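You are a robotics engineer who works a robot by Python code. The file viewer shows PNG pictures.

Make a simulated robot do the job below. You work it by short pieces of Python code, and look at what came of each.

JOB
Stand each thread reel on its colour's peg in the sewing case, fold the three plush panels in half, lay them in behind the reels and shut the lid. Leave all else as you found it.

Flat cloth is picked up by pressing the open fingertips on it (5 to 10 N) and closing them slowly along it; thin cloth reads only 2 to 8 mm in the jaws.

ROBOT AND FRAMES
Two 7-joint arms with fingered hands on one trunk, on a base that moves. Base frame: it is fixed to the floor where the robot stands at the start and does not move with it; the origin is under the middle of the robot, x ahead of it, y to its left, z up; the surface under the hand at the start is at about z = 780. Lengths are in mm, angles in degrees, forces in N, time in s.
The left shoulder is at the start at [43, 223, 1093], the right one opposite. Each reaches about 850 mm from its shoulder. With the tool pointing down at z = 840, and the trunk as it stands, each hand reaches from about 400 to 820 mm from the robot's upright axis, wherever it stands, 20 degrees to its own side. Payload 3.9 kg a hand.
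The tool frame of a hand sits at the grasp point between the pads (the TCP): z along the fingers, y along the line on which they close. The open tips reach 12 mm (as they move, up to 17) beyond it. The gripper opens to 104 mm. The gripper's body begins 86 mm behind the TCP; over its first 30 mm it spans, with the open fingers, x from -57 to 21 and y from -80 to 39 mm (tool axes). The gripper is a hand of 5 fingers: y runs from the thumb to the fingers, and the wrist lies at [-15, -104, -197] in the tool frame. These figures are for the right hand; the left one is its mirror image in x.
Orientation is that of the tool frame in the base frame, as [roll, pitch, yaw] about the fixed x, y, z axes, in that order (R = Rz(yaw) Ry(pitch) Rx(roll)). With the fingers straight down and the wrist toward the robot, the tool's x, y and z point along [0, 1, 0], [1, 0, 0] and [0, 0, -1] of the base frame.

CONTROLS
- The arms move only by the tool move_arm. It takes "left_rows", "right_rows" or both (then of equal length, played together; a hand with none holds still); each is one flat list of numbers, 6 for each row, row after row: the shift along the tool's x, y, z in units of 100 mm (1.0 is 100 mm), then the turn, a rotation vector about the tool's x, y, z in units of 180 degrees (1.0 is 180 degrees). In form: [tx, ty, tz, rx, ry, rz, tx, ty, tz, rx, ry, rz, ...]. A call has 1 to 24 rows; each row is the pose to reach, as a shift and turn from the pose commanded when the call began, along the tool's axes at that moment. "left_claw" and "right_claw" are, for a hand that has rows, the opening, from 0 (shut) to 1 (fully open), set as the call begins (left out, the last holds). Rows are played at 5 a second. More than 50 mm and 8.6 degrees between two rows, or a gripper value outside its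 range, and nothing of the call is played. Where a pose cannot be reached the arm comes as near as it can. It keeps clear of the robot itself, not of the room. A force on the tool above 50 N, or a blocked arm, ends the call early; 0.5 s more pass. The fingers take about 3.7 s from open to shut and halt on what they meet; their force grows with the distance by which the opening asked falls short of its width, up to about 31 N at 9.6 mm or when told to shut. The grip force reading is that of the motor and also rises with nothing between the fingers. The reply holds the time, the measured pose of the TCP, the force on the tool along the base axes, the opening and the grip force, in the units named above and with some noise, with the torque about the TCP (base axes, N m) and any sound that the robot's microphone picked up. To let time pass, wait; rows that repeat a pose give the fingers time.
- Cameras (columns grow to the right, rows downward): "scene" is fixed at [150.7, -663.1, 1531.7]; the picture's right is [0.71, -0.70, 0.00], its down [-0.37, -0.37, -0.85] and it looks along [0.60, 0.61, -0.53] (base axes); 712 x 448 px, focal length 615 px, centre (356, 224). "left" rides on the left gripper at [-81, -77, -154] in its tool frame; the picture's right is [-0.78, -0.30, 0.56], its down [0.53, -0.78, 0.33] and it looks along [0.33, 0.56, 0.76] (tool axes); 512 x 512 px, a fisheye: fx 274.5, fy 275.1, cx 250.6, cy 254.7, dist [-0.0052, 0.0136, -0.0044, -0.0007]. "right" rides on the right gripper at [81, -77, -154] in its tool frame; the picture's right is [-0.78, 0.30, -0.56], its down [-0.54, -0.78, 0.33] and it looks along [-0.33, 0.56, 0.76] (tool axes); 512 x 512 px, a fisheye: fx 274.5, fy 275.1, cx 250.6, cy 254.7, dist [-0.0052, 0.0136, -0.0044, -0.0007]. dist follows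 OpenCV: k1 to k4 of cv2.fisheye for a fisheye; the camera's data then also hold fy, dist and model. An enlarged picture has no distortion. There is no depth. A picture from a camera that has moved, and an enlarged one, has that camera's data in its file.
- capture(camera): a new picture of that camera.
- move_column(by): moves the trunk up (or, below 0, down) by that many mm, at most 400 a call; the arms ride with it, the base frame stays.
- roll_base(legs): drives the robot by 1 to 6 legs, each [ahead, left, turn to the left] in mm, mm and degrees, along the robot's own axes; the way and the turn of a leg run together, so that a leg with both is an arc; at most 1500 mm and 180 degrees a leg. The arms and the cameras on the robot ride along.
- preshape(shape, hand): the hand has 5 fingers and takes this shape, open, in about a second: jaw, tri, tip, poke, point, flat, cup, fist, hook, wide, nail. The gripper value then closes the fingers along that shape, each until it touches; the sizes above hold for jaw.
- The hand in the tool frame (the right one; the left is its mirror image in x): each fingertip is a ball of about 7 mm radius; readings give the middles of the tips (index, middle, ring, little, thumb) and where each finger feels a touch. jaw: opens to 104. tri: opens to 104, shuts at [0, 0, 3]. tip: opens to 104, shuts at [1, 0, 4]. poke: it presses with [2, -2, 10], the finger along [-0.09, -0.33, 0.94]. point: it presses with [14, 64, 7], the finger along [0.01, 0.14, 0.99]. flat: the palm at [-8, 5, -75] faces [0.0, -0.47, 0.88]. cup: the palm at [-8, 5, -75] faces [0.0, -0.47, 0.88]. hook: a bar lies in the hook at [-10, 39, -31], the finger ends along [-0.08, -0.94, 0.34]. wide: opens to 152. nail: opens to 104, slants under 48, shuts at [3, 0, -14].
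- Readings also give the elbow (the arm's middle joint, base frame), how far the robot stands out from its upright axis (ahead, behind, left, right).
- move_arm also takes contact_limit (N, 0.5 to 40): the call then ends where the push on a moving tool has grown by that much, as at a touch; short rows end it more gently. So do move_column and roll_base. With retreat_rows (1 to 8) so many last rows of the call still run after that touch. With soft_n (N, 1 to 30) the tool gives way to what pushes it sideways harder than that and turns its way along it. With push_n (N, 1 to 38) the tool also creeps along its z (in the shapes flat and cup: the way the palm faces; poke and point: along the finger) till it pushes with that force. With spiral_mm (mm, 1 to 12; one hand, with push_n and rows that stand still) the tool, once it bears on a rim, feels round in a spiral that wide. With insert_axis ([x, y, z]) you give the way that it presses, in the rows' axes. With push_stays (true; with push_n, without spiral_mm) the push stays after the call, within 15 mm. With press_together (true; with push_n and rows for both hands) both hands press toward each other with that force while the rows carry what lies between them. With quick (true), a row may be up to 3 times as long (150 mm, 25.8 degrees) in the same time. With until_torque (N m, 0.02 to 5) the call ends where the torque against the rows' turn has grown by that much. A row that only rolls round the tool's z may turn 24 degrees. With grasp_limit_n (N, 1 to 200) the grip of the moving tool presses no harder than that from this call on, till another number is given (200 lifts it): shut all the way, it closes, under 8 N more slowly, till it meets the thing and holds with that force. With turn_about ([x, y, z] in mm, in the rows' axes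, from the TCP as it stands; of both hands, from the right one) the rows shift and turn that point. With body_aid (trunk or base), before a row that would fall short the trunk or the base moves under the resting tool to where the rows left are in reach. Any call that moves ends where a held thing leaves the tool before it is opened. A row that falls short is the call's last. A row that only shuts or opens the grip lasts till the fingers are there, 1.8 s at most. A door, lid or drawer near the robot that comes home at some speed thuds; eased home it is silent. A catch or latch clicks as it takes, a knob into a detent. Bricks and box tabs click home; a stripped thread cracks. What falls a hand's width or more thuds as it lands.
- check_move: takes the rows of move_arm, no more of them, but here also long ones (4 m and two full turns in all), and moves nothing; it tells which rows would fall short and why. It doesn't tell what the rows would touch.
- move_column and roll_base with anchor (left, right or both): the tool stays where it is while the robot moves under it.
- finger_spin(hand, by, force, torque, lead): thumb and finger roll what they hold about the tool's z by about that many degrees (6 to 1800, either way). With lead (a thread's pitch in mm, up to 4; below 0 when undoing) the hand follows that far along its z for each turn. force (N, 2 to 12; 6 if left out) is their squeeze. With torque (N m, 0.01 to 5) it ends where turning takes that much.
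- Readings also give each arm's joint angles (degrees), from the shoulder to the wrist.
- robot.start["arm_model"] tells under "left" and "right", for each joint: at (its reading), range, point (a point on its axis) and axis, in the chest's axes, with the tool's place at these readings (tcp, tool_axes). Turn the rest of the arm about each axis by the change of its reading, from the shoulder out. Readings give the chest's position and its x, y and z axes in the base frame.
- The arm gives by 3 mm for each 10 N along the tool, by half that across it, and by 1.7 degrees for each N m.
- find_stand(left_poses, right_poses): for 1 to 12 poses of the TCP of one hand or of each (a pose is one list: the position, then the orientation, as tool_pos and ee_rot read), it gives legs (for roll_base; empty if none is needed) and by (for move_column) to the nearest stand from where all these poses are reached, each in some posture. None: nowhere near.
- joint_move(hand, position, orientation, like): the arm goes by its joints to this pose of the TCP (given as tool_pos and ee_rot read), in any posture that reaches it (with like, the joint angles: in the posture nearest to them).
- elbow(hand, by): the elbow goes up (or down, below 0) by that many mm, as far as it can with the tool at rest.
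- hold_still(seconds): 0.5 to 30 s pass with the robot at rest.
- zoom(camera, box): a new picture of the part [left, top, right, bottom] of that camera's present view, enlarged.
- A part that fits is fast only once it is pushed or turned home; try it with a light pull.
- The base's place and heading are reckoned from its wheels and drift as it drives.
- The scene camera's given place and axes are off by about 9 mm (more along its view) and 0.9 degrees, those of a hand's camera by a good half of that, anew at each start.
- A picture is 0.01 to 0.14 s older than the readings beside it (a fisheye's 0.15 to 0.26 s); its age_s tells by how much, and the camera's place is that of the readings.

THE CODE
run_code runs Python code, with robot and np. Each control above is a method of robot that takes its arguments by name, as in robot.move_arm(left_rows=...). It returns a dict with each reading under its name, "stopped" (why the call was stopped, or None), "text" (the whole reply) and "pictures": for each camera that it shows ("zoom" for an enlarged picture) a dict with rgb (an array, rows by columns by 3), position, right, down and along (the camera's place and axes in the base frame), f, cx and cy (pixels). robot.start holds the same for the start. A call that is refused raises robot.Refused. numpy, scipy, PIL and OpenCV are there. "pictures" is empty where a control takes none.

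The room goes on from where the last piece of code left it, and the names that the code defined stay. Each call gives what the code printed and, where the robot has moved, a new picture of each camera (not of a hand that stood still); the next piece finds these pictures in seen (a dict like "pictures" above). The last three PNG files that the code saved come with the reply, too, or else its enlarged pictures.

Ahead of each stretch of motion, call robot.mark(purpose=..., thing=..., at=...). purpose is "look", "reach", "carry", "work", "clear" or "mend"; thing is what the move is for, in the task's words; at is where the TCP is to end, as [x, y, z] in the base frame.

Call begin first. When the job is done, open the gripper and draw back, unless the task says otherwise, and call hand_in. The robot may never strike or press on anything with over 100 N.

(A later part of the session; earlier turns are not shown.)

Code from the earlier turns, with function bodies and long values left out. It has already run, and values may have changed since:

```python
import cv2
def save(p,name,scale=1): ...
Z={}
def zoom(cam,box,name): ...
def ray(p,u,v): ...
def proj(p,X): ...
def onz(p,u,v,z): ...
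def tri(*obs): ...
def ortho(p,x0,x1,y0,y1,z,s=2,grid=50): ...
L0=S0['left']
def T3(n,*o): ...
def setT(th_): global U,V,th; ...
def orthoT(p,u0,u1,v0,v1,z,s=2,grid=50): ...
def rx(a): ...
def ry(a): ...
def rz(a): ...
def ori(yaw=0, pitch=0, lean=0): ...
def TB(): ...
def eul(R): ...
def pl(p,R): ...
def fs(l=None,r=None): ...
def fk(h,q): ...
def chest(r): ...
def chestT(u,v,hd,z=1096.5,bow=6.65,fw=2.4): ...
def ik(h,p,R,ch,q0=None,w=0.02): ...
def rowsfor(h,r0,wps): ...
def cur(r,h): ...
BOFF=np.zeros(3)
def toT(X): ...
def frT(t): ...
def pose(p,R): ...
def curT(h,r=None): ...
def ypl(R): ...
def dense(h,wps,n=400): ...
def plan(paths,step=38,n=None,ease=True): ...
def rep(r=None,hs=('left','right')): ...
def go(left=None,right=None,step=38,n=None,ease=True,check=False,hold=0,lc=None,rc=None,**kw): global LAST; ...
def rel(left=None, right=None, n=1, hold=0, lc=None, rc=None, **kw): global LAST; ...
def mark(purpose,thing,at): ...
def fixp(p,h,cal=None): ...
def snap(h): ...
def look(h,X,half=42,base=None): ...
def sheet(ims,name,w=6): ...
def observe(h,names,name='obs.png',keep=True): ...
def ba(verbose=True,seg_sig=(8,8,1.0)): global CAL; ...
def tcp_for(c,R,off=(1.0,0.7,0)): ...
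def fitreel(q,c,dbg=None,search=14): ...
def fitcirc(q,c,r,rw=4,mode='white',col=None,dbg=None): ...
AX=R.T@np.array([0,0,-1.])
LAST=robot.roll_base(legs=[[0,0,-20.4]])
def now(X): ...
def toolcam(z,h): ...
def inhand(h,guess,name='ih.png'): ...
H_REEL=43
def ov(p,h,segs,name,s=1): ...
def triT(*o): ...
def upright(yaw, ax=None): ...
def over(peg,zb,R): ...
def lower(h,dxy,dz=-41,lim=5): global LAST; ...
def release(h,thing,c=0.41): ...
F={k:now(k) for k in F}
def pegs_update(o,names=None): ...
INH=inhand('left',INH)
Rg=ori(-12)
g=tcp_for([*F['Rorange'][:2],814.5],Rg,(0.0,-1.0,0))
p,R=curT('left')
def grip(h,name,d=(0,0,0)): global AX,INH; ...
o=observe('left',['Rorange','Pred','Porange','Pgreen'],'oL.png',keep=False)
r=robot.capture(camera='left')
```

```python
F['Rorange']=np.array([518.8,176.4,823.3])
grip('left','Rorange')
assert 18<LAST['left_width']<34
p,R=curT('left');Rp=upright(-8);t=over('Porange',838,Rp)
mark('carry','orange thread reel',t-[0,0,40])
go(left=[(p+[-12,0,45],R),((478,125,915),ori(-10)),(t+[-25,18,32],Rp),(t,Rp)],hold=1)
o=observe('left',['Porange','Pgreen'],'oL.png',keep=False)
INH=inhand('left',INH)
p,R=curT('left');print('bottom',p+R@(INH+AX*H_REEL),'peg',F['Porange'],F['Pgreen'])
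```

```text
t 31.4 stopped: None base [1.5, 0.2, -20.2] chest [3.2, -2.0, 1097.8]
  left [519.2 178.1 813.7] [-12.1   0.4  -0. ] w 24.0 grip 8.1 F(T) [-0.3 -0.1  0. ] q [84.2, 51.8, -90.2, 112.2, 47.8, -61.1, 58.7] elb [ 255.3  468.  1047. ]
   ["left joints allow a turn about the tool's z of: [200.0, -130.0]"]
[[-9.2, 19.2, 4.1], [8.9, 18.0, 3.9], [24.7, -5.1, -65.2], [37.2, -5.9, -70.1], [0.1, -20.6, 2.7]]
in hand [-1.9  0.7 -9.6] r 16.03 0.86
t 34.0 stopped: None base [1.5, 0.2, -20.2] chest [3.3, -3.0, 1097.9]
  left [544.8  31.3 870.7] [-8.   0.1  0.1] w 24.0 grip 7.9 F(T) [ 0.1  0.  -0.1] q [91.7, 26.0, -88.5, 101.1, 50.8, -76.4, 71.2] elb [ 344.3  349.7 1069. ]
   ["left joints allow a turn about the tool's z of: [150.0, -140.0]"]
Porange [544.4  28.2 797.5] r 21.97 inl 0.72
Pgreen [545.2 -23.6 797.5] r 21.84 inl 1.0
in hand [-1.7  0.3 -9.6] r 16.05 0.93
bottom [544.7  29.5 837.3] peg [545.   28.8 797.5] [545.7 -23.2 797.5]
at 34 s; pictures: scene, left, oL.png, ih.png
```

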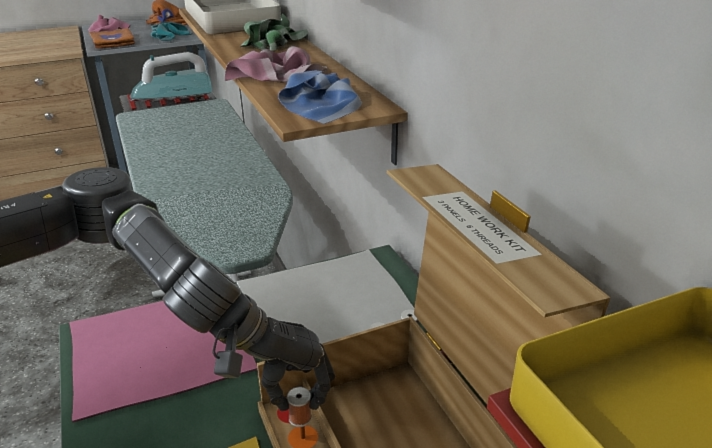

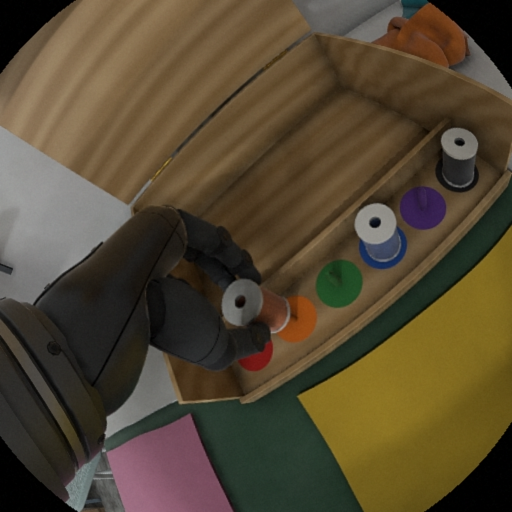

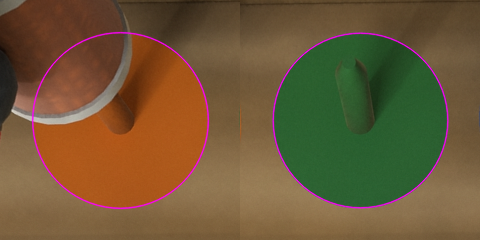

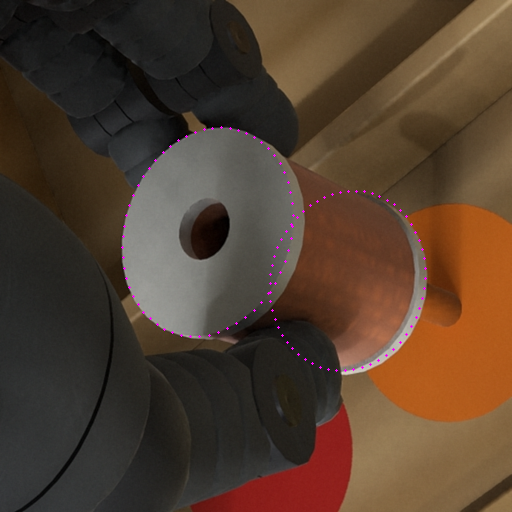

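```python
lower('left',[-0.4,-1.2],dz=-40.5)
p,R=curT('left');zb=(p+R@(INH+AX*H_REEL))[2]
def release(h,thing,c=0.33):
    p,R=curT(h);mark('clear',thing,p+[0,0,50])
    rel(**{h:R@np.array([0,-1.8,0])+[0,0,2]},n=1,hold=2,**{h[0]+'c':c})
if zb<800.5:
    release('left','orange thread reel');print(LAST['left_fingertips'])
```

```text
t 36.1 stopped: None base [1.5, 0.2, -20.2] chest [3.5, -3.2, 1097.9]
  left [544.3  29.9 831.4] [-8.   0.1  0.1] w 24.3 grip 8.0 F(T) [ 2.6 -0.9  0.6] q [87.5, 25.7, -90.2, 100.2, 46.0, -73.9, 72.8] elb [ 341.9  347.7 1046. ]
   ["left joints allow a turn about the tool's z of: [150.0, -140.0]"]
bottom [544.1  28.1 798. ]
t 37.2 stopped: None base [1.5, 0.2, -20.2] chest [3.1, -2.9, 1097.9]
  left [541.8  30.3 832.7] [-8.   0.1  0.1] w 34.3 grip 0.0 F(T) [0.1 0.  0. ] q [87.6, 25.8, -90.2, 100.7, 46.1, -74.2, 72.9] elb [ 341.9  347.7 1047. ]
   ["left joints allow a turn about the tool's z of: [150.0, -140.0]"]
[[-9.4, 23.7, 4.8], [9.3, 23.9, 4.7], [25.0, -4.6, -65.7], [37.2, -5.9, -70.1], [1.6, -23.7, 3.4]]
at 37 s; pictures: scene, left
```

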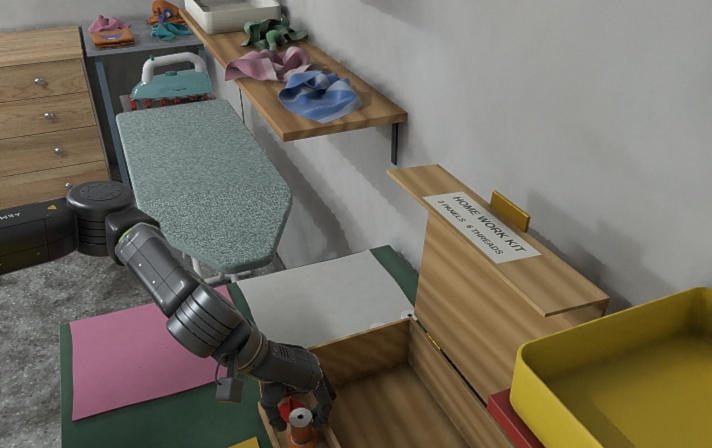

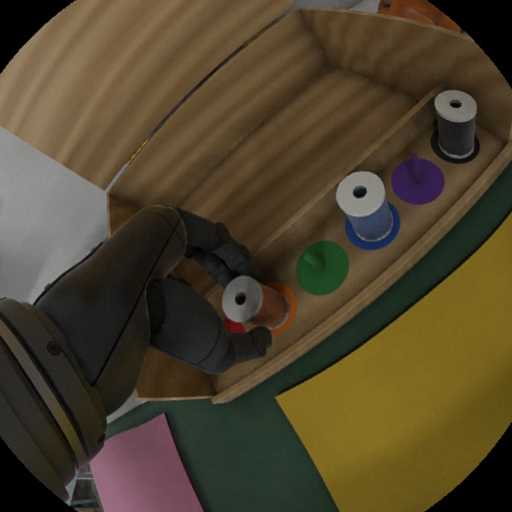

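```python
import os
print(os.getcwd(),os.listdir('.')[:60])
p=snap('right');Z['e0']=p
z=robot.zoom(camera='right',box=[0,300,210,512])['pictures']['zoom'];Z['e1']=z;save(z,'e1.png')
q=fixp(p,'right')
save(ortho(q,-200,600,-700,300,0,0.9,100),'o1.png')
q=fixp(L0,'left')
save(ortho(q,-200,600,-300,700,250,0.9,100),'o2.png')
```

```text
/workdir/runs/start0 ['a1.png', 'now.json', '.link', 'r.png', 'oL2.png', 'a3.png', 'a2.png', '.new', '.mark', 'c2.png', 's.png', 'd2.png', '.shown', 'z3.png', 'z1.png', 'o1.png', 'l.png', 'b2.png', 'ih.png', 'oL.png', 'z4.png', 'printed.txt', 'c1.png', 'o2.png', 'pics', 'd1.png', 'z2.png', 'b3.png', 'oR.png', 'b1.png']
at 37 s; pictures: e1.png, o1.png, o2.png
```

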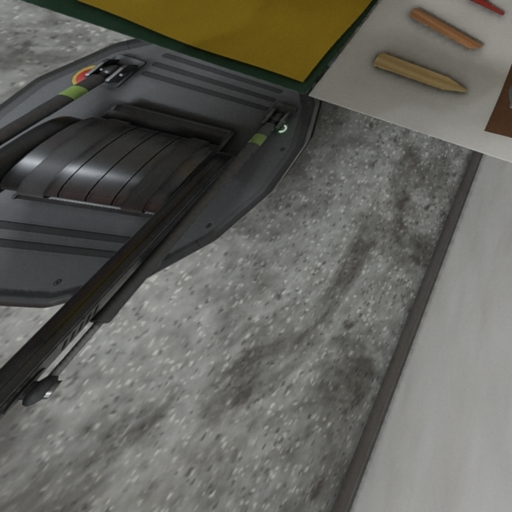

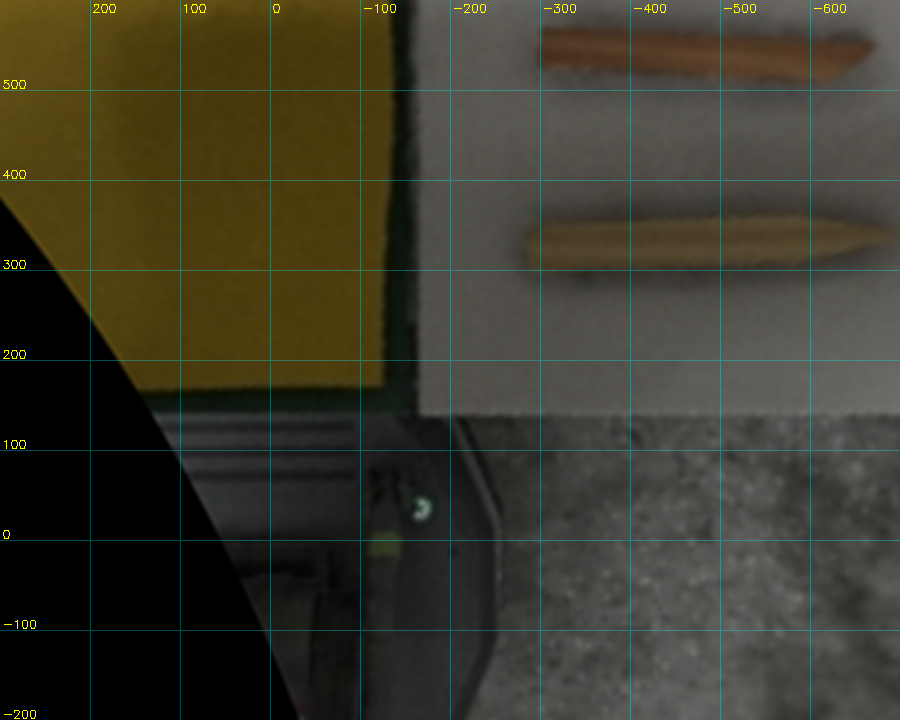

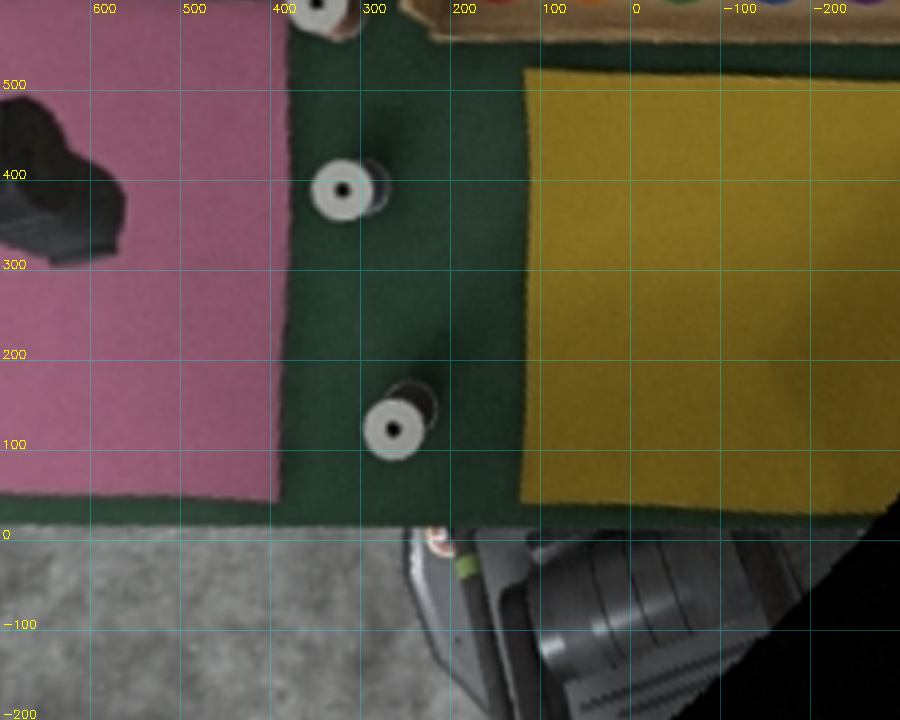

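```python
p,R=curT('left')
mark('reach','green thread reel',[735,175,815])
go(left=[(p+[0,0,14],R),(p+[0,0,45],R),((590,75,945),ori(-35))],lc=0.44,step=32)
t0=LAST['clock']
LAST=robot.roll_base(legs=[[110,110,0]]);rep();print(LAST['stands out'])
LAST=robot.hold_still(seconds=0.5)
o=observe('left',['Rgreen','Rpurple','Pgreen','Ppurple','Pred'],'oL.png',keep=False)
o2=observe('right',['Rgreen','Rpurple','Pgreen','Ppurple','Pred'],'oR.png',keep=False)
print(F)
```

```text
t 39.4 stopped: None base [1.5, 0.2, -20.2] chest [3.7, -2.9, 1096.9]
  left [590.4  74.6 945.6] [-34.8   0.1   0.1] w 45.6 grip 0.0 F(T) [ 0.2  0.2 -0.1] q [96.7, 32.9, -81.1, 89.0, 76.0, -64.3, 23.4] elb [ 327.9  385.2 1097. ]
   ["left joints allow a turn about the tool's z of: [90.0, -140.0]"]
t 41.5 stopped: None base [136.6, 60.7, -20.1] chest [140.3, 57.9, 1097.0]
  left [697.2 177.1 945.7] [-34.9   0.1   0.1] w 45.6 grip 0.0 F(T) [-0.3  0.1  0. ] q [96.7, 32.9, -81.1, 89.1, 75.9, -64.3, 23.6] elb [ 436.5  488.8 1097. ]
  right [ 452.6 -262.6 1184.7] [-0.2 -0.2 -0.2] w 103.7 grip 0.0 F(T) [ 0.  -0.1 -0.1] q [156.6, 77.0, -95.0, 112.1, 101.7, -104.3, 36.5] elb [ 197.3 -433.4 1173. ]
[650.0, 410.0, 450.0, 610.0]
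Rgreen [731.2 169.1 823.3] r 15.99 inl 0.99
Rpurple [796.5 178.6 823.3] r 15.97 inl 0.99
Pgreen [543.  -28.4 797.5] r 21.96 inl 0.54
Ppurple out
Pred [541.8  75.6 797.5] r 22.04 inl 0.76
Rgreen [731.5 170.4 823.3] r 15.98 inl 0.88
Rpurple [796.9 179.9 823.3] r 15.98 inl 1.0
Pgreen [543.3 -27.  797.5] r 21.9 inl 1.0
Ppurple [ 544.6 -131.2  797.5] r 22.02 inl 1.0
Pred [542.   77.1 797.5] r 21.95 inl 0.88
{'Rblack': array([ 548. , -179.2,  840.5]), 'Rblue': array([546.5, -75.2, 840.5]), 'Rorange': array([518.8, 176.4, 823.3]), 'Rgreen': array([733.7, 174.9, 823.3]), 'Rpurple': array([799. , 184.6, 823.3]), 'Pred': array([544.2,  80.8, 797.5]), 'Porange': array([545. ,  28.8, 797.5]), 'Pgreen': array([545.7, -23.2, 797.5]), 'Pblue': array([546.5, -75.2, 797.5]), 'Ppurple': array([ 547.2, -127.2,  797.5]), 'Pblack': array([ 548. , -179.2,  797.5])}
at 42 s; pictures: scene, right, left, oL.png, oR.png
```

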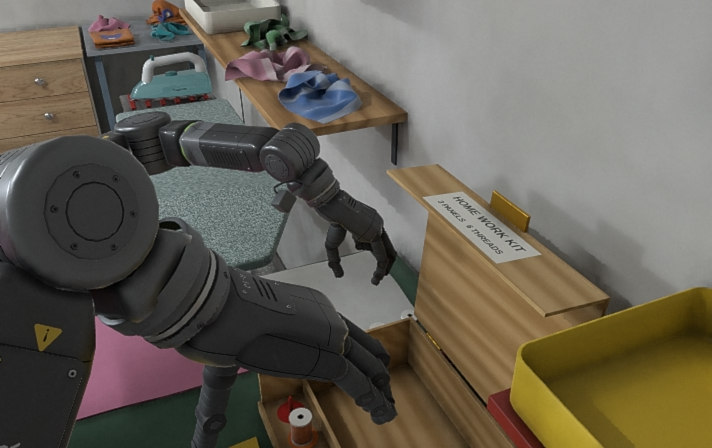

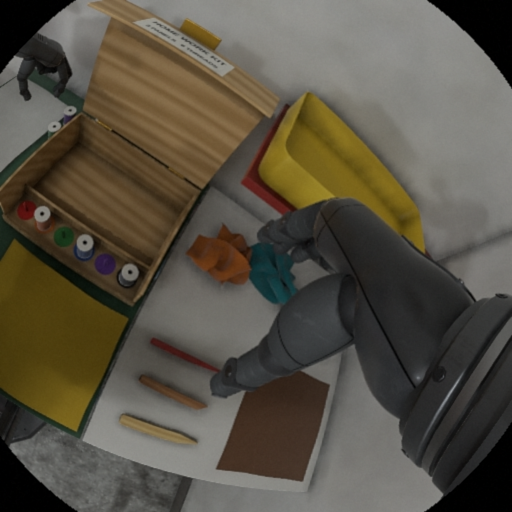

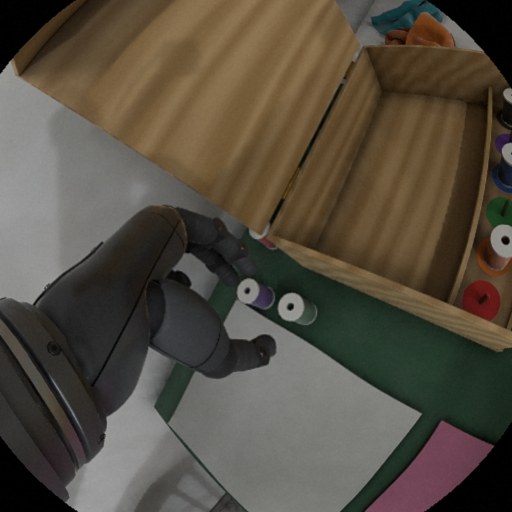

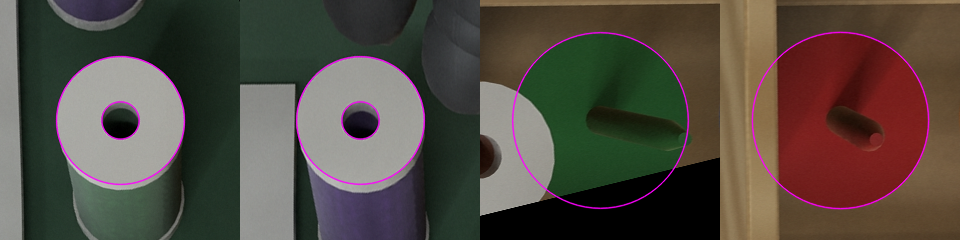

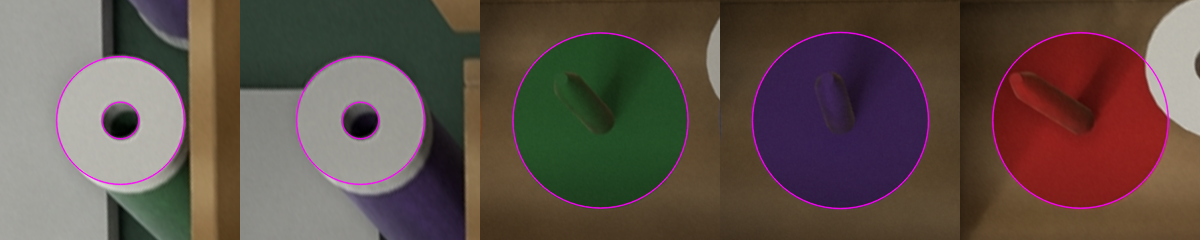

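```python
dd=np.array([-2.4,-4.8,0]);BOFF=BOFF+TB()@dd
F['Rgreen']=o['Rgreen']-dd;F['Rpurple']=o['Rpurple']-dd
F['Rred']=np.array([820,107,823.3])
Z['f1']=look('left',[815,110,820],30);save(Z['f1'],'f1.png')
save(ortho(fixp(Z['f1'],'left'),760,870,60,170,823.3,5,10),'f2.png')
p,R=curT('left');Rg=ori(-45);g=tcp_for([*F['Rgreen'][:2],814.5],Rg,(0.0,-0.5,0))
W=[(g+[-3,0,50],Rg),(g,Rg)]
go(left=W,check=True)
go(left=W,lc=0.45,step=32,hold=1)
o=observe('left',['Rgreen','Rpurple','Rred'],'oL.png',keep=False)
p,R=curT('left');print('off',R.T@(o['Rgreen']-p))
```

```text
5 rows; every row is in reach
left fingertips at the last pose, as now bent (base frame): [[749.0, -129.0, 811.0], [765.0, -122.0, 811.0], [764.0, -81.0, 870.0], [773.0, -75.0, 877.0], [731.0, -70.0, 812.0]]
t 43.5 stopped: None base [136.6, 60.7, -20.1] chest [140.8, 57.9, 1097.3]
  left [734.  173.5 814.5] [-45.    0.2  -0. ] w 45.9 grip 0.1 F(T) [ 0.3 -0.1  0.1] q [83.9, 27.3, -83.6, 73.9, 77.9, -50.2, 1.8] elb [ 446.6  464.5 1030. ]
   ["left joints allow a turn about the tool's z of: [60.0, -130.0]"]
Rgreen [732.7 173.  823.3] r 15.73 inl 0.93
Rpurple [792.1 174.9 823.3] r 16.47 inl 0.29
Rred [829.4 102.4 823.3] r 16.04 inl 0.48
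off [-1.2 -0.5 -8.8]
at 44 s; pictures: scene, left, f1.png, f2.png, oL.png
```

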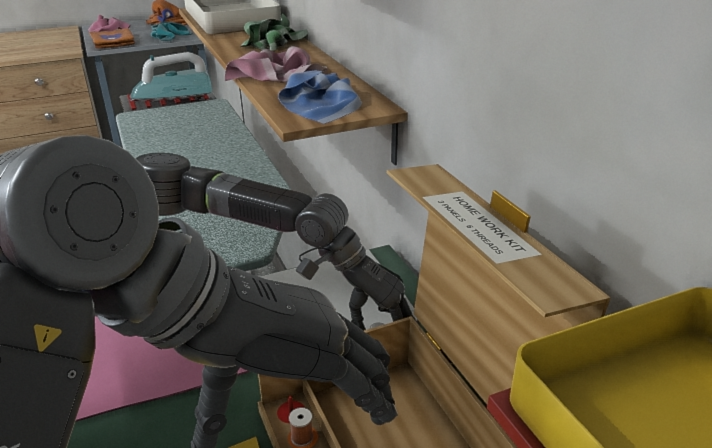

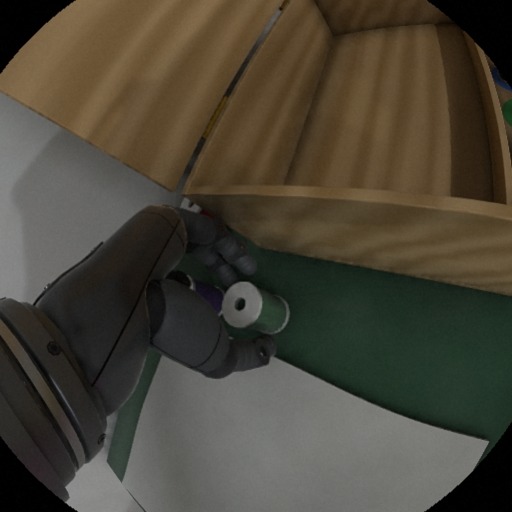

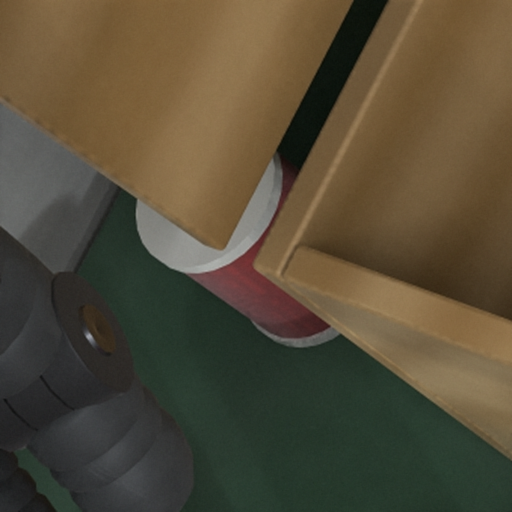

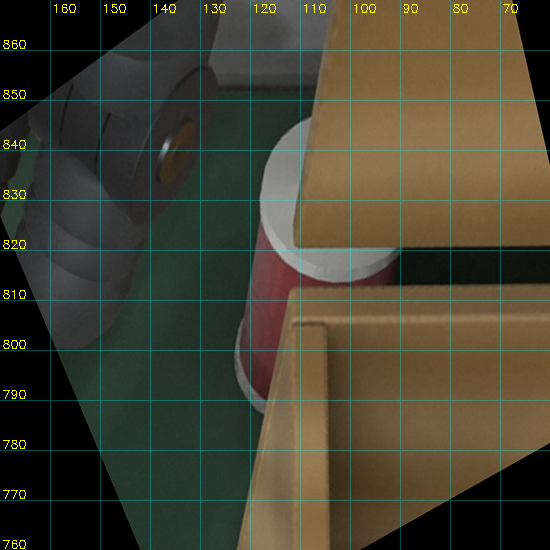

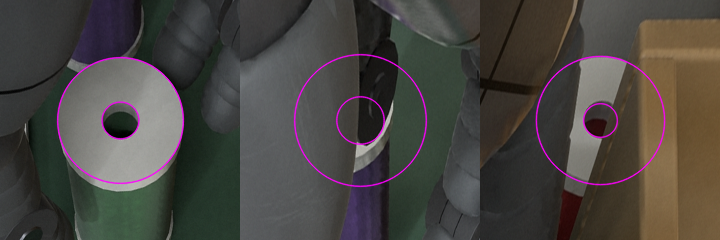

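```python
F['Rred']=np.array([832,102,823.3])
grip('left','Rgreen')
assert 18<LAST['left_width']<34
p,R=curT('left');Rp=upright(-15);t=over('Pgreen',838,Rp)
mark('carry','green thread reel',t-[0,0,40])
W=[(p+[-10,2,55],R),((655,150,932),ori(-35)),((575,35,930),ori(-20)),(t+[2,5,22],Rp),(t,Rp)]
go(left=W,check=True)
go(left=W,hold=1)
o=observe('left',['Pgreen','Ppurple'],'oL.png',keep=False)
INH=inhand('left',INH)
p,R=curT('left');print('bottom',p+R@(INH+AX*H_REEL),'peg',F['Pgreen'],F['Ppurple'])
```

```text
t 46.5 stopped: None base [136.6, 60.7, -20.1] chest [140.5, 58.0, 1097.3]
  left [733.5 173.6 814.8] [-44.9   0.2  -0. ] w 23.2 grip 8.0 F(T) [-0.1 -0.1  0.5] q [83.9, 27.4, -83.6, 74.1, 77.9, -50.2, 2.0] elb [ 446.2  465.4 1030. ]
   ["left joints allow a turn about the tool's z of: [60.0, -130.0]"]
[[-8.5, 16.9, 4.4], [9.0, 18.5, 3.7], [25.5, -4.0, -65.8], [36.6, -5.7, -69.9], [-0.3, -20.6, 2.9]]
in hand [ 0.6 -0.4 -8.5] r 15.9 0.93
12 rows; every row is in reach
left fingertips at the last pose, as now bent (base frame): [[508.0, -234.0, 869.0], [520.0, -221.0, 869.0], [510.0, -194.0, 939.0], [516.0, -183.0, 943.0], [482.0, -205.0, 870.0]]
t 49.4 stopped: None base [136.6, 60.7, -20.1] chest [140.1, 57.0, 1096.5]
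  left [546.2 -23.6 872.8] [-15.2   0.1   0.1] w 23.5 grip 8.0 F(T) [ 0.1 -0.1 -0.2] q [94.0, 1.8, -91.5, 101.6, 50.0, -85.9, 86.6] elb [ 480.5  322.3 1077. ]
   ["left joints allow a turn about the tool's z of: [160.0, -80.0]"]
Pgreen [545.6 -23.1 797.5] r 21.95 inl 0.73
Ppurple [ 547.2 -127.3  797.5] r 22.05 inl 1.0
in hand [ 1.4 -0.4 -8.5] r 15.93 0.96
bottom [546.1 -22.2 838.3] peg [545.7 -23.2 797.5] [ 547.2 -127.2  797.5]
at 49 s; pictures: scene, left, oL.png, ih.png
```

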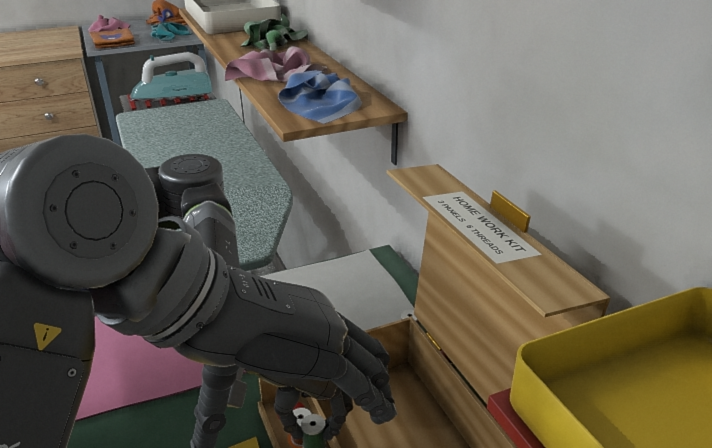

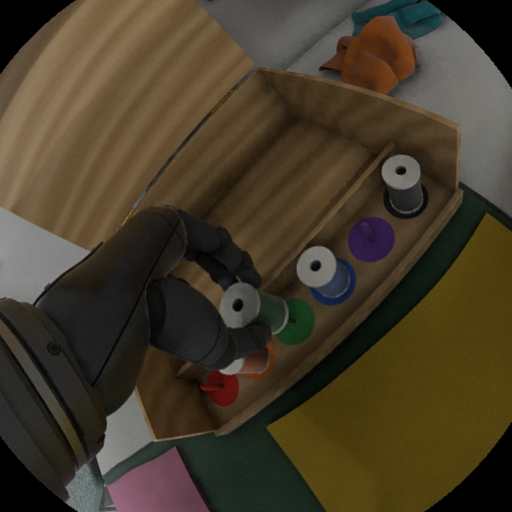

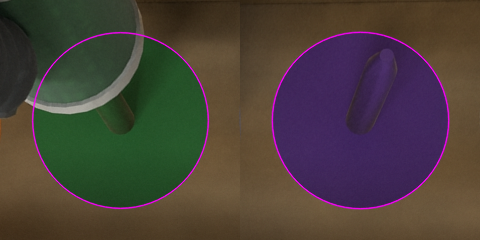

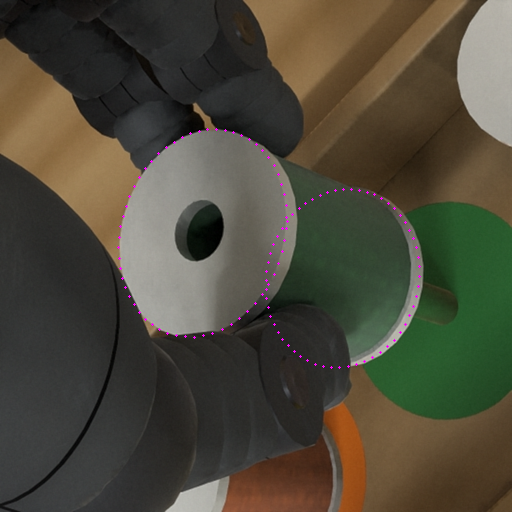

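```python
lower('left',[-0.3,-0.8],dz=-41.5)
p,R=curT('left');zb=(p+R@(INH+AX*H_REEL))[2]
if zb<800.5:
    release('left','green thread reel')
    p,R=curT('left')
    for yaw in (-30,-45,-55):
        Rg=ori(yaw);g=tcp_for([*F['Rpurple'][:2],814.5],Rg,(0.0,-0.5,0))
        W=[(p+[0,0,14],R),(p+[0,0,45],R),((620,110,925),ori(-28)),(g+[-35,5,75],Rg),(g+[0,0,35],Rg),(g,Rg)]
        go(left=W,check=True)
    for yaw in (-15,-30):
        go(left=[(p+[0,0,60],R),((547,-127,880),ori(yaw)),((547,-127,830),ori(yaw))],check=True)
```

```text
t 51.6 stopped: None base [136.6, 60.7, -20.1] chest [139.8, 57.1, 1096.6]
  left [545.6 -24.6 832.3] [-15.2   0.2   0.1] w 23.5 grip 7.9 F(T) [ 0.4 -0.5  2.1] q [89.8, 1.5, -94.8, 100.5, 45.1, -83.5, 87.8] elb [ 478.   320.3 1052. ]
   ["left joints allow a turn about the tool's z of: [160.0, -80.0]"]
bottom [545.6 -23.2 797.8]
t 52.7 stopped: None base [136.6, 60.7, -20.1] chest [140.0, 56.9, 1096.5]
  left [543.5 -24.2 833. ] [-15.2   0.1   0.1] w 32.7 grip 0.0 F(T) [-0.1  0.1 -0.1] q [89.8, 1.5, -94.7, 100.9, 45.2, -83.9, 88.1] elb [ 478.9  320.7 1052. ]
   ["left joints allow a turn about the tool's z of: [160.0, -80.0]"]
14 rows; every row is in reach
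left fingertips at the last pose, as now bent (base frame): [[816.0, -134.0, 811.0], [832.0, -124.0, 811.0], [826.0, -92.0, 880.0], [834.0, -83.0, 885.0], [793.0, -91.0, 812.0]]
14 rows; every row is in reach
left fingertips at the last pose, as now bent (base frame): [[810.0, -135.0, 811.0], [827.0, -129.0, 811.0], [830.0, -97.0, 880.0], [840.0, -91.0, 885.0], [799.0, -87.0, 812.0]]
14 rows; every row is in reach
left fingertips at the last pose, as now bent (base frame): [[806.0, -135.0, 811.0], [824.0, -132.0, 811.0], [832.0, -101.0, 880.0], [843.0, -96.0, 885.0], [803.0, -86.0, 812.0]]
8 rows; every row is in reach
left fingertips at the last pose, as now bent (base frame): [[477.0, -334.0, 826.0], [489.0, -321.0, 826.0], [476.0, -292.0, 895.0], [481.0, -281.0, 900.0], [444.0, -298.0, 827.0]]
8 rows; every row is in reach
left fingertips at the last pose, as now bent (base frame): [[472.0, -337.0, 826.0], [487.0, -327.0, 826.0], [481.0, -295.0, 895.0], [489.0, -286.0, 900.0], [449.0, -294.0, 827.0]]
at 53 s; pictures: scene, left
```

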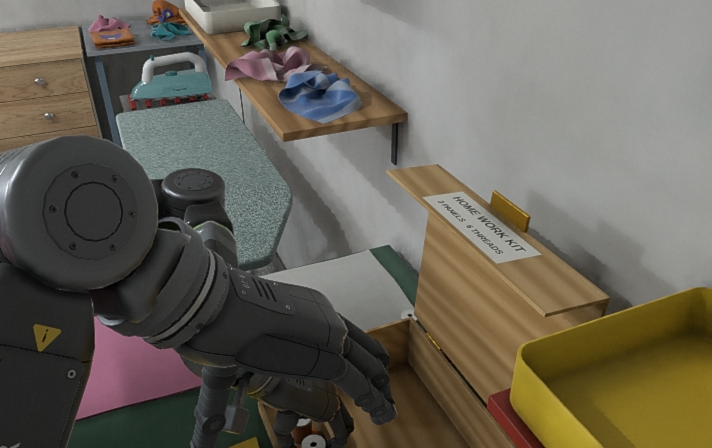

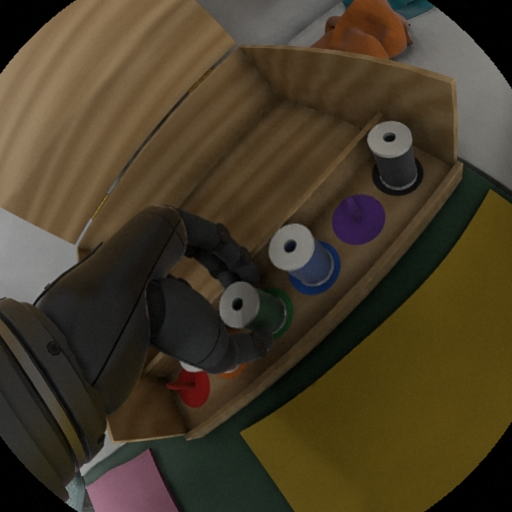

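```python
p,R=curT('left');Rg=ori(-45);g=tcp_for([*F['Rpurple'][:2],814.5],Rg,(0.0,-0.5,0))
mark('reach','purple thread reel',g)
W=[(p+[0,0,14],R),(p+[0,0,45],R),((620,115,925),ori(-28)),(g+[-45,8,75],Rg),(g+[-3,2,35],Rg),(g,Rg)]
go(left=W,lc=0.45,hold=1)
o=observe('left',['Rpurple','Rred'],'oL.png',keep=False)
p,R=curT('left');print('off',R.T@(o['Rpurple']-p))
Z['g0']=snap('left')
Z['g1']=look('left',[830,105,820],60);save(Z['g1'],'g1.png')
```

```text
t 56.3 stopped: None base [136.6, 60.7, -20.1] chest [140.9, 57.5, 1096.8]
  left [799.4 183.8 814.8] [-44.8  -0.2  -0.1] w 46.2 grip 0.1 F(T) [-0.  -0.2  0.1] q [84.9, 16.9, -80.1, 48.7, 87.6, -51.7, -17.4] elb [ 466.3  408.8 1032. ]
   ["left joints allow a turn about the tool's z of: [20.0, -100.0]"]
Rpurple [799.6 183.2 823.3] r 15.95 inl 0.98
Rred [832.7 101.7 823.3] r 15.91 inl 1.01
off [-0.3  0.6 -8.5]
at 56 s; pictures: scene, left, oL.png, g1.png
```

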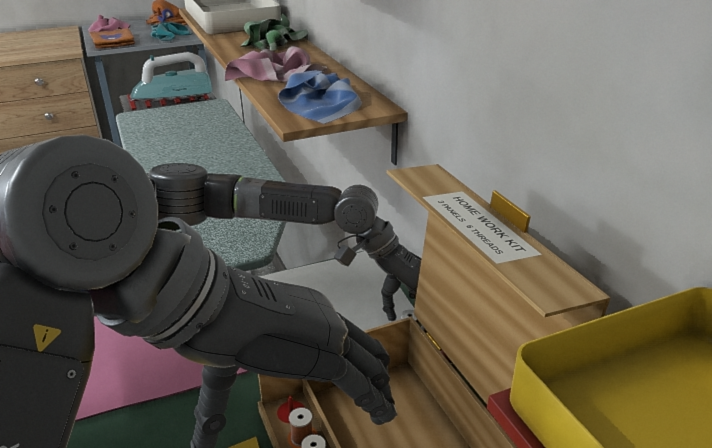

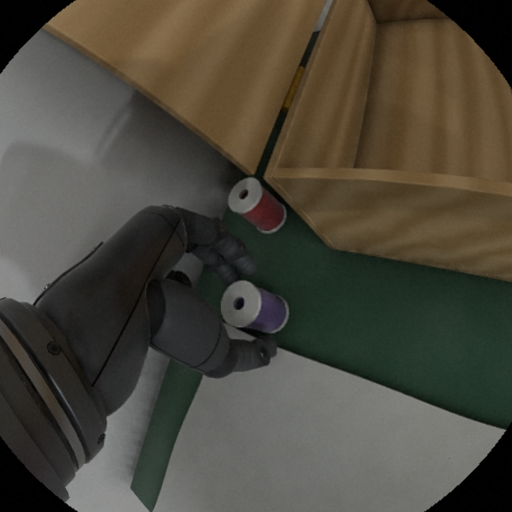

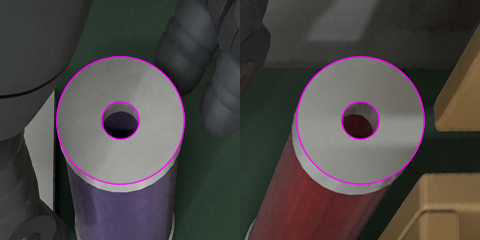

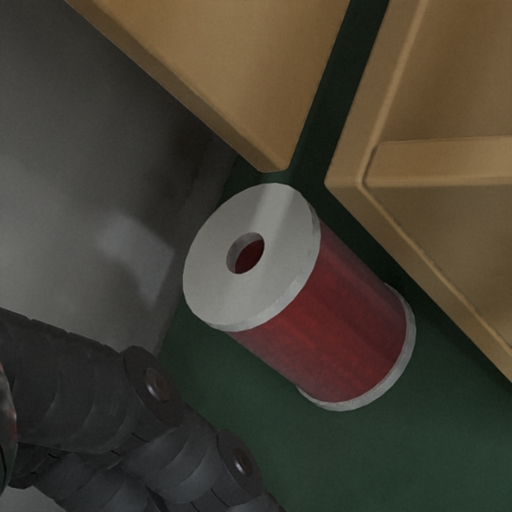

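```python
F['Rred']=np.array([833,101.5,823.3]);F['Rpurple']=o['Rpurple']
Z['g2']=robot.zoom(camera='left',box=[90,400,200,510])['pictures']['zoom']
Z['g3']=robot.zoom(camera='left',box=[0,0,300,300])['pictures']['zoom']
grip('left','Rpurple')
assert 18<LAST['left_width']<34
p,R=curT('left');Rp=upright(-20);t=over('Ppurple',838,Rp)
mark('carry','purple thread reel',t-[0,0,40])
W=[(p+[-12,4,50],R),((700,175,930),ori(-38)),((600,20,935),ori(-25)),(t+[6,14,32],Rp),(t,Rp)]
go(left=W,check=True)
go(left=W,hold=1)
o=observe('left',['Ppurple'],'oL.png',keep=False)
INH=inhand('left',INH)
p,R=curT('left');print('bottom',p+R@(INH+AX*H_REEL),'peg',F['Ppurple'])
```

```text
t 59.0 stopped: None base [136.6, 60.7, -20.1] chest [141.0, 57.6, 1096.8]
  left [799.5 183.9 815. ] [-44.8  -0.2  -0.1] w 24.0 grip 5.5 F(T) [-0.  -0.2  0.2] q [84.9, 16.9, -80.2, 48.7, 87.6, -51.7, -17.3] elb [ 466.3  408.8 1032. ]
   ["left joints allow a turn about the tool's z of: [20.0, -100.0]"]
[[-8.5, 16.0, 4.0], [7.6, 18.4, 3.7], [25.1, -5.0, -65.0], [36.4, -5.7, -69.4], [-0.2, -22.2, 3.3]]
in hand [-0.4 -1.2 -8.3] r 15.93 0.93
15 rows; every row is in reach
left fingertips at the last pose, as now bent (base frame): [[472.0, -332.0, 869.0], [484.0, -320.0, 869.0], [477.0, -292.0, 938.0], [484.0, -282.0, 943.0], [448.0, -300.0, 870.0]]
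t 62.6 stopped: None base [136.6, 60.7, -20.1] chest [139.4, 56.6, 1097.7]
  left [ 547.8 -126.9  872.9] [-20.    0.    0.2] w 23.5 grip 5.3 F(T) [ 0.1 -0.2 -0.3] q [95.4, -14.8, -93.0, 80.7, 52.9, -78.8, 80.3] elb [ 464.2  228.7 1087. ]
   ["left joints allow a turn about the tool's z of: [110.0, -20.0]"]
Ppurple [ 546.6 -126.5  797.5] r 22.03 inl 0.72
in hand [-0.  -1.  -8.3] r 15.91 0.93
bottom [ 547.  -126.9  838.2] peg [ 547.2 -127.2  797.5]
at 63 s; pictures: scene, left, oL.png, ih.png
```

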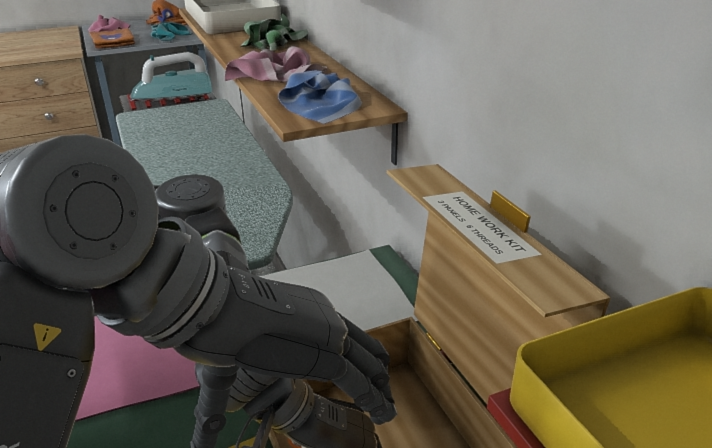

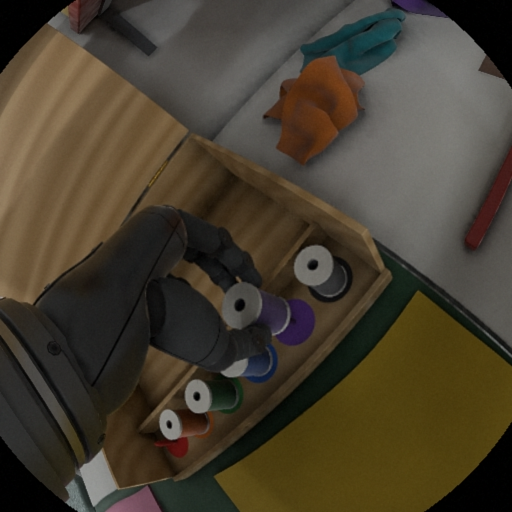

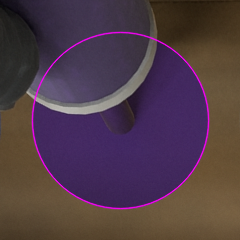

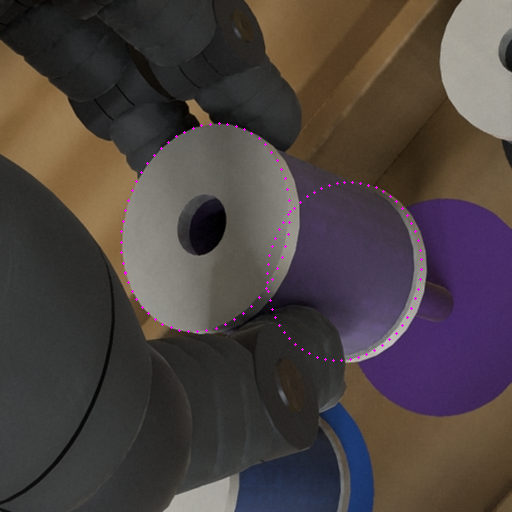

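```python
lower('left',[0.5,0.0],dz=-41.5)
p,R=curT('left');zb=(p+R@(INH+AX*H_REEL))[2]
if zb<800.5:
    release('left','purple thread reel')
save(Z['g3'],'g3.png',1.6);save(Z['g2'],'g2.png')
Z['g4']=robot.zoom(camera='right',box=[60,0,460,300])['pictures']['zoom'];save(Z['g4'],'g4.png',1.6)
```

```text
t 64.9 stopped: None base [136.6, 60.7, -20.1] chest [139.5, 56.6, 1097.3]
  left [ 548.4 -126.5  832.3] [-20.   -0.1  -0. ] w 24.3 grip 5.6 F(T) [0.2 0.2 1.8] q [86.6, -14.8, -91.6, 79.5, 44.3, -80.0, 78.2] elb [ 459.8  229.2 1039. ]
   ["left joints allow a turn about the tool's z of: [110.0, -20.0]"]
bottom [ 547.5 -126.3  797.6]
t 66.0 stopped: None base [136.6, 60.7, -20.1] chest [139.4, 56.5, 1097.3]
  left [ 545.9 -126.5  832.8] [-20.1  -0.1   0.1] w 32.7 grip 0.0 F(T) [-1.1  0.  -0.3] q [86.6, -14.8, -91.6, 79.9, 44.3, -80.3, 78.4] elb [ 459.8  229.2 1039. ]
   ["left joints allow a turn about the tool's z of: [110.0, -20.0]"]
at 66 s; pictures: scene, left, g3.png, g2.png, g4.png
```

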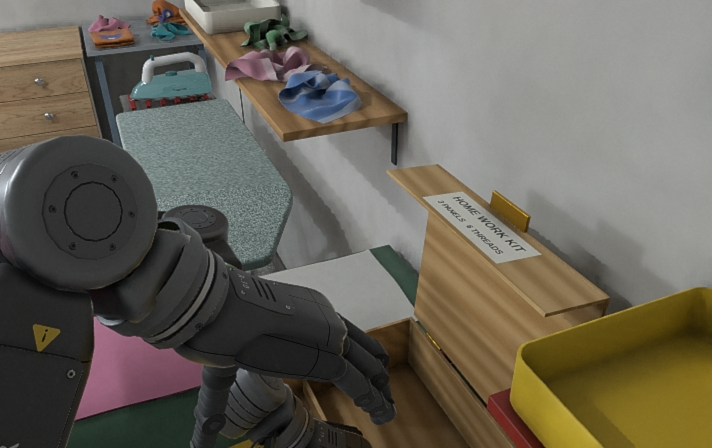

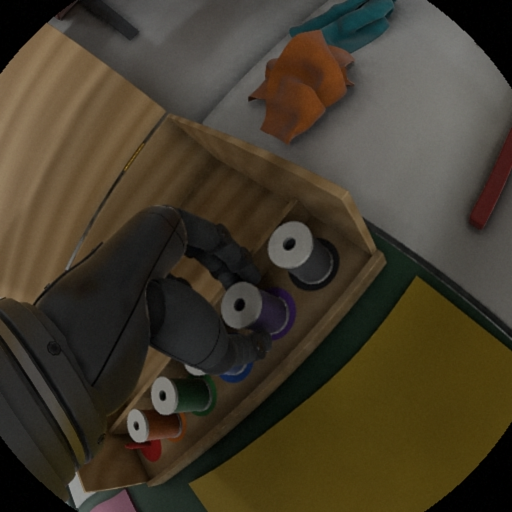

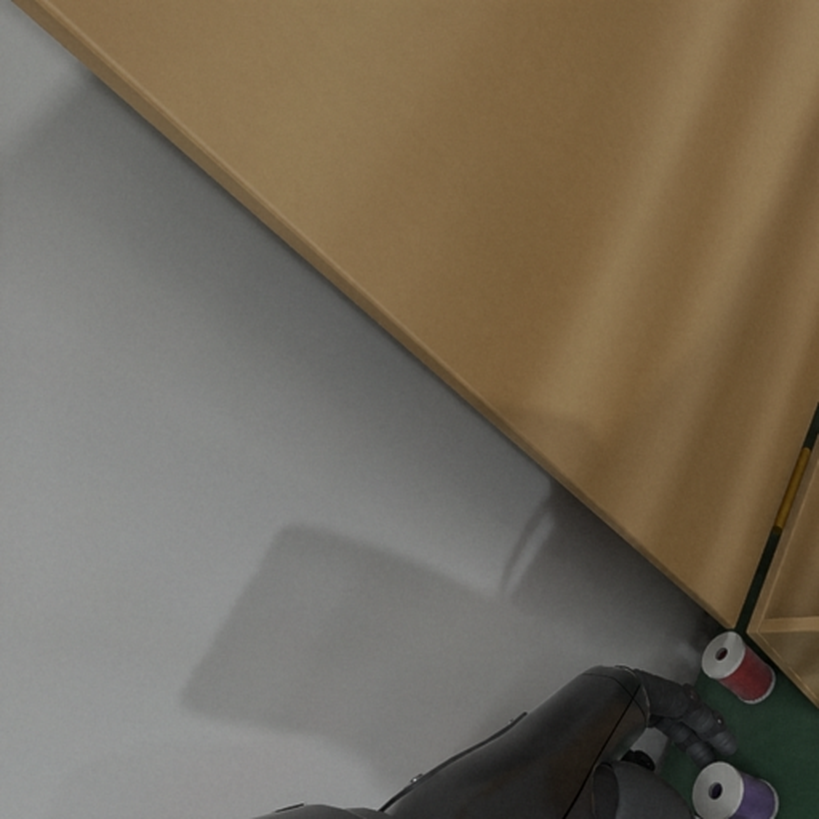

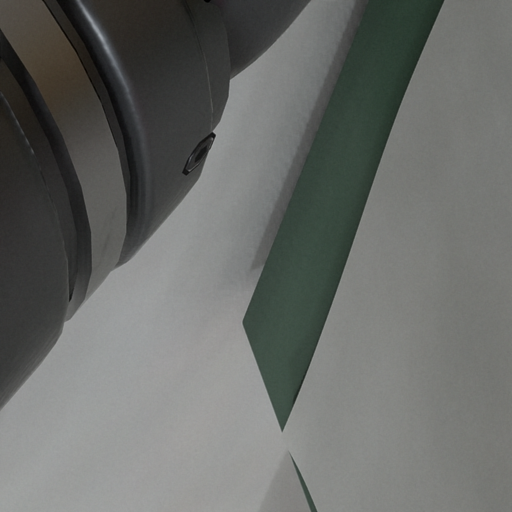

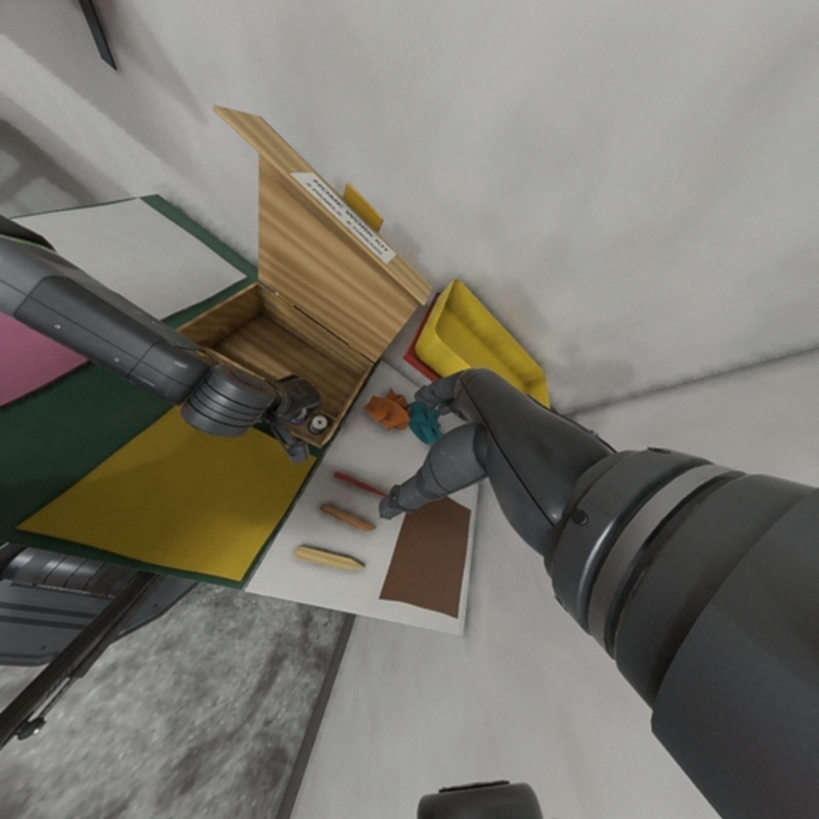

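```python
BO=BOFF.copy();BOFF=np.zeros(3)
print('bracket end',triT((L0,'left',191,186),('a2','right',15,57)))
print('tray far corner',triT(('a1','left',0,0),('a2','right',436,404)) )
BOFF=BO
print('table back corner',onz(fixp(Z['g2'],'left'),243,322,780))
def handcaps(w=44,h='left',shape='tri'):
    t=w/2+7
    C=[]
    def chain(pts):
        for (a,ra),(b,rb) in zip(pts[:-1],pts[1:]):
            for s in np.linspace(0,1,6):C.append([*(np.array(a,float)*(1-s)+np.array(b,float)*s),ra*(1-s)+rb*s])
    for x,xm in ((-8,-11),(9,9)):chain([((x,t,4),7.5),((x,t+9,-15),8.5),((xm,t*0.6+26,-42),10),((xm,22,-88),13)])
    chain([((28,22,-86),12),((27,30,-44),10),((25,6,-44),9),((24,-5,-62),8)])
    chain([((45,15,-90),12),((43,25,-54),9),((39,5,-52),8),((36,-6,-67),8)])
    for x in (-2,18,38):chain([((x,18,-94),20),((x*0.6+6,-50,-145),26)])
    chain([((0,-t,3),8),((0,-t-11,-22),10),((0,-t*0.5-38,-55),14),((2,-52,-100),25)])
    chain([((15,-68,-152),38),((15,-104,-197),48)])
    chain([((-83,-80,-162),26),((-60,-88,-178),9),((-10,-90,-185),9)])
    C=np.array(C)
    if h=='right':C[:,0]*=-1
    return C
def drawhand(pic,cam,h,w,name,s=1):
    q=fixp(pic,cam);p,R=curT(h);im=cv2.resize(pic['rgb'],None,fx=s,fy=s)
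    for c in handcaps(w,h):
        X=p+R@c[:3];uv=proj(q,X)[0];d=X-q['position'];e=np.cross(d,[0,0,1.]);e/=np.linalg.norm(e)
        r=np.linalg.norm(proj(q,X+e*c[3])[0]-uv)
        cv2.circle(im,(int(uv[0]*s),int(uv[1]*s)),int(r*s),(0,255,255),1,cv2.LINE_AA)
    save(im,name)
p,R=curT('left')
z=look('right',p+[-20,10,80],60);drawhand(z,'right','left',33,'h1.png',1.5);save(z,'h0.png',1.5)
drawhand(snap('left'),'left','left',33,'h2.png',1.5)
```

```text
bracket end (array([922.2, 484.7, 960.2]), [0.3, 0.3])
tray far corner (array([  50.5,  -66.5, 1403.5]), [73.5, 73.5])
table back corner [894.1 463.3 780. ]
at 66 s; pictures: h1.png, h0.png, h2.png
```

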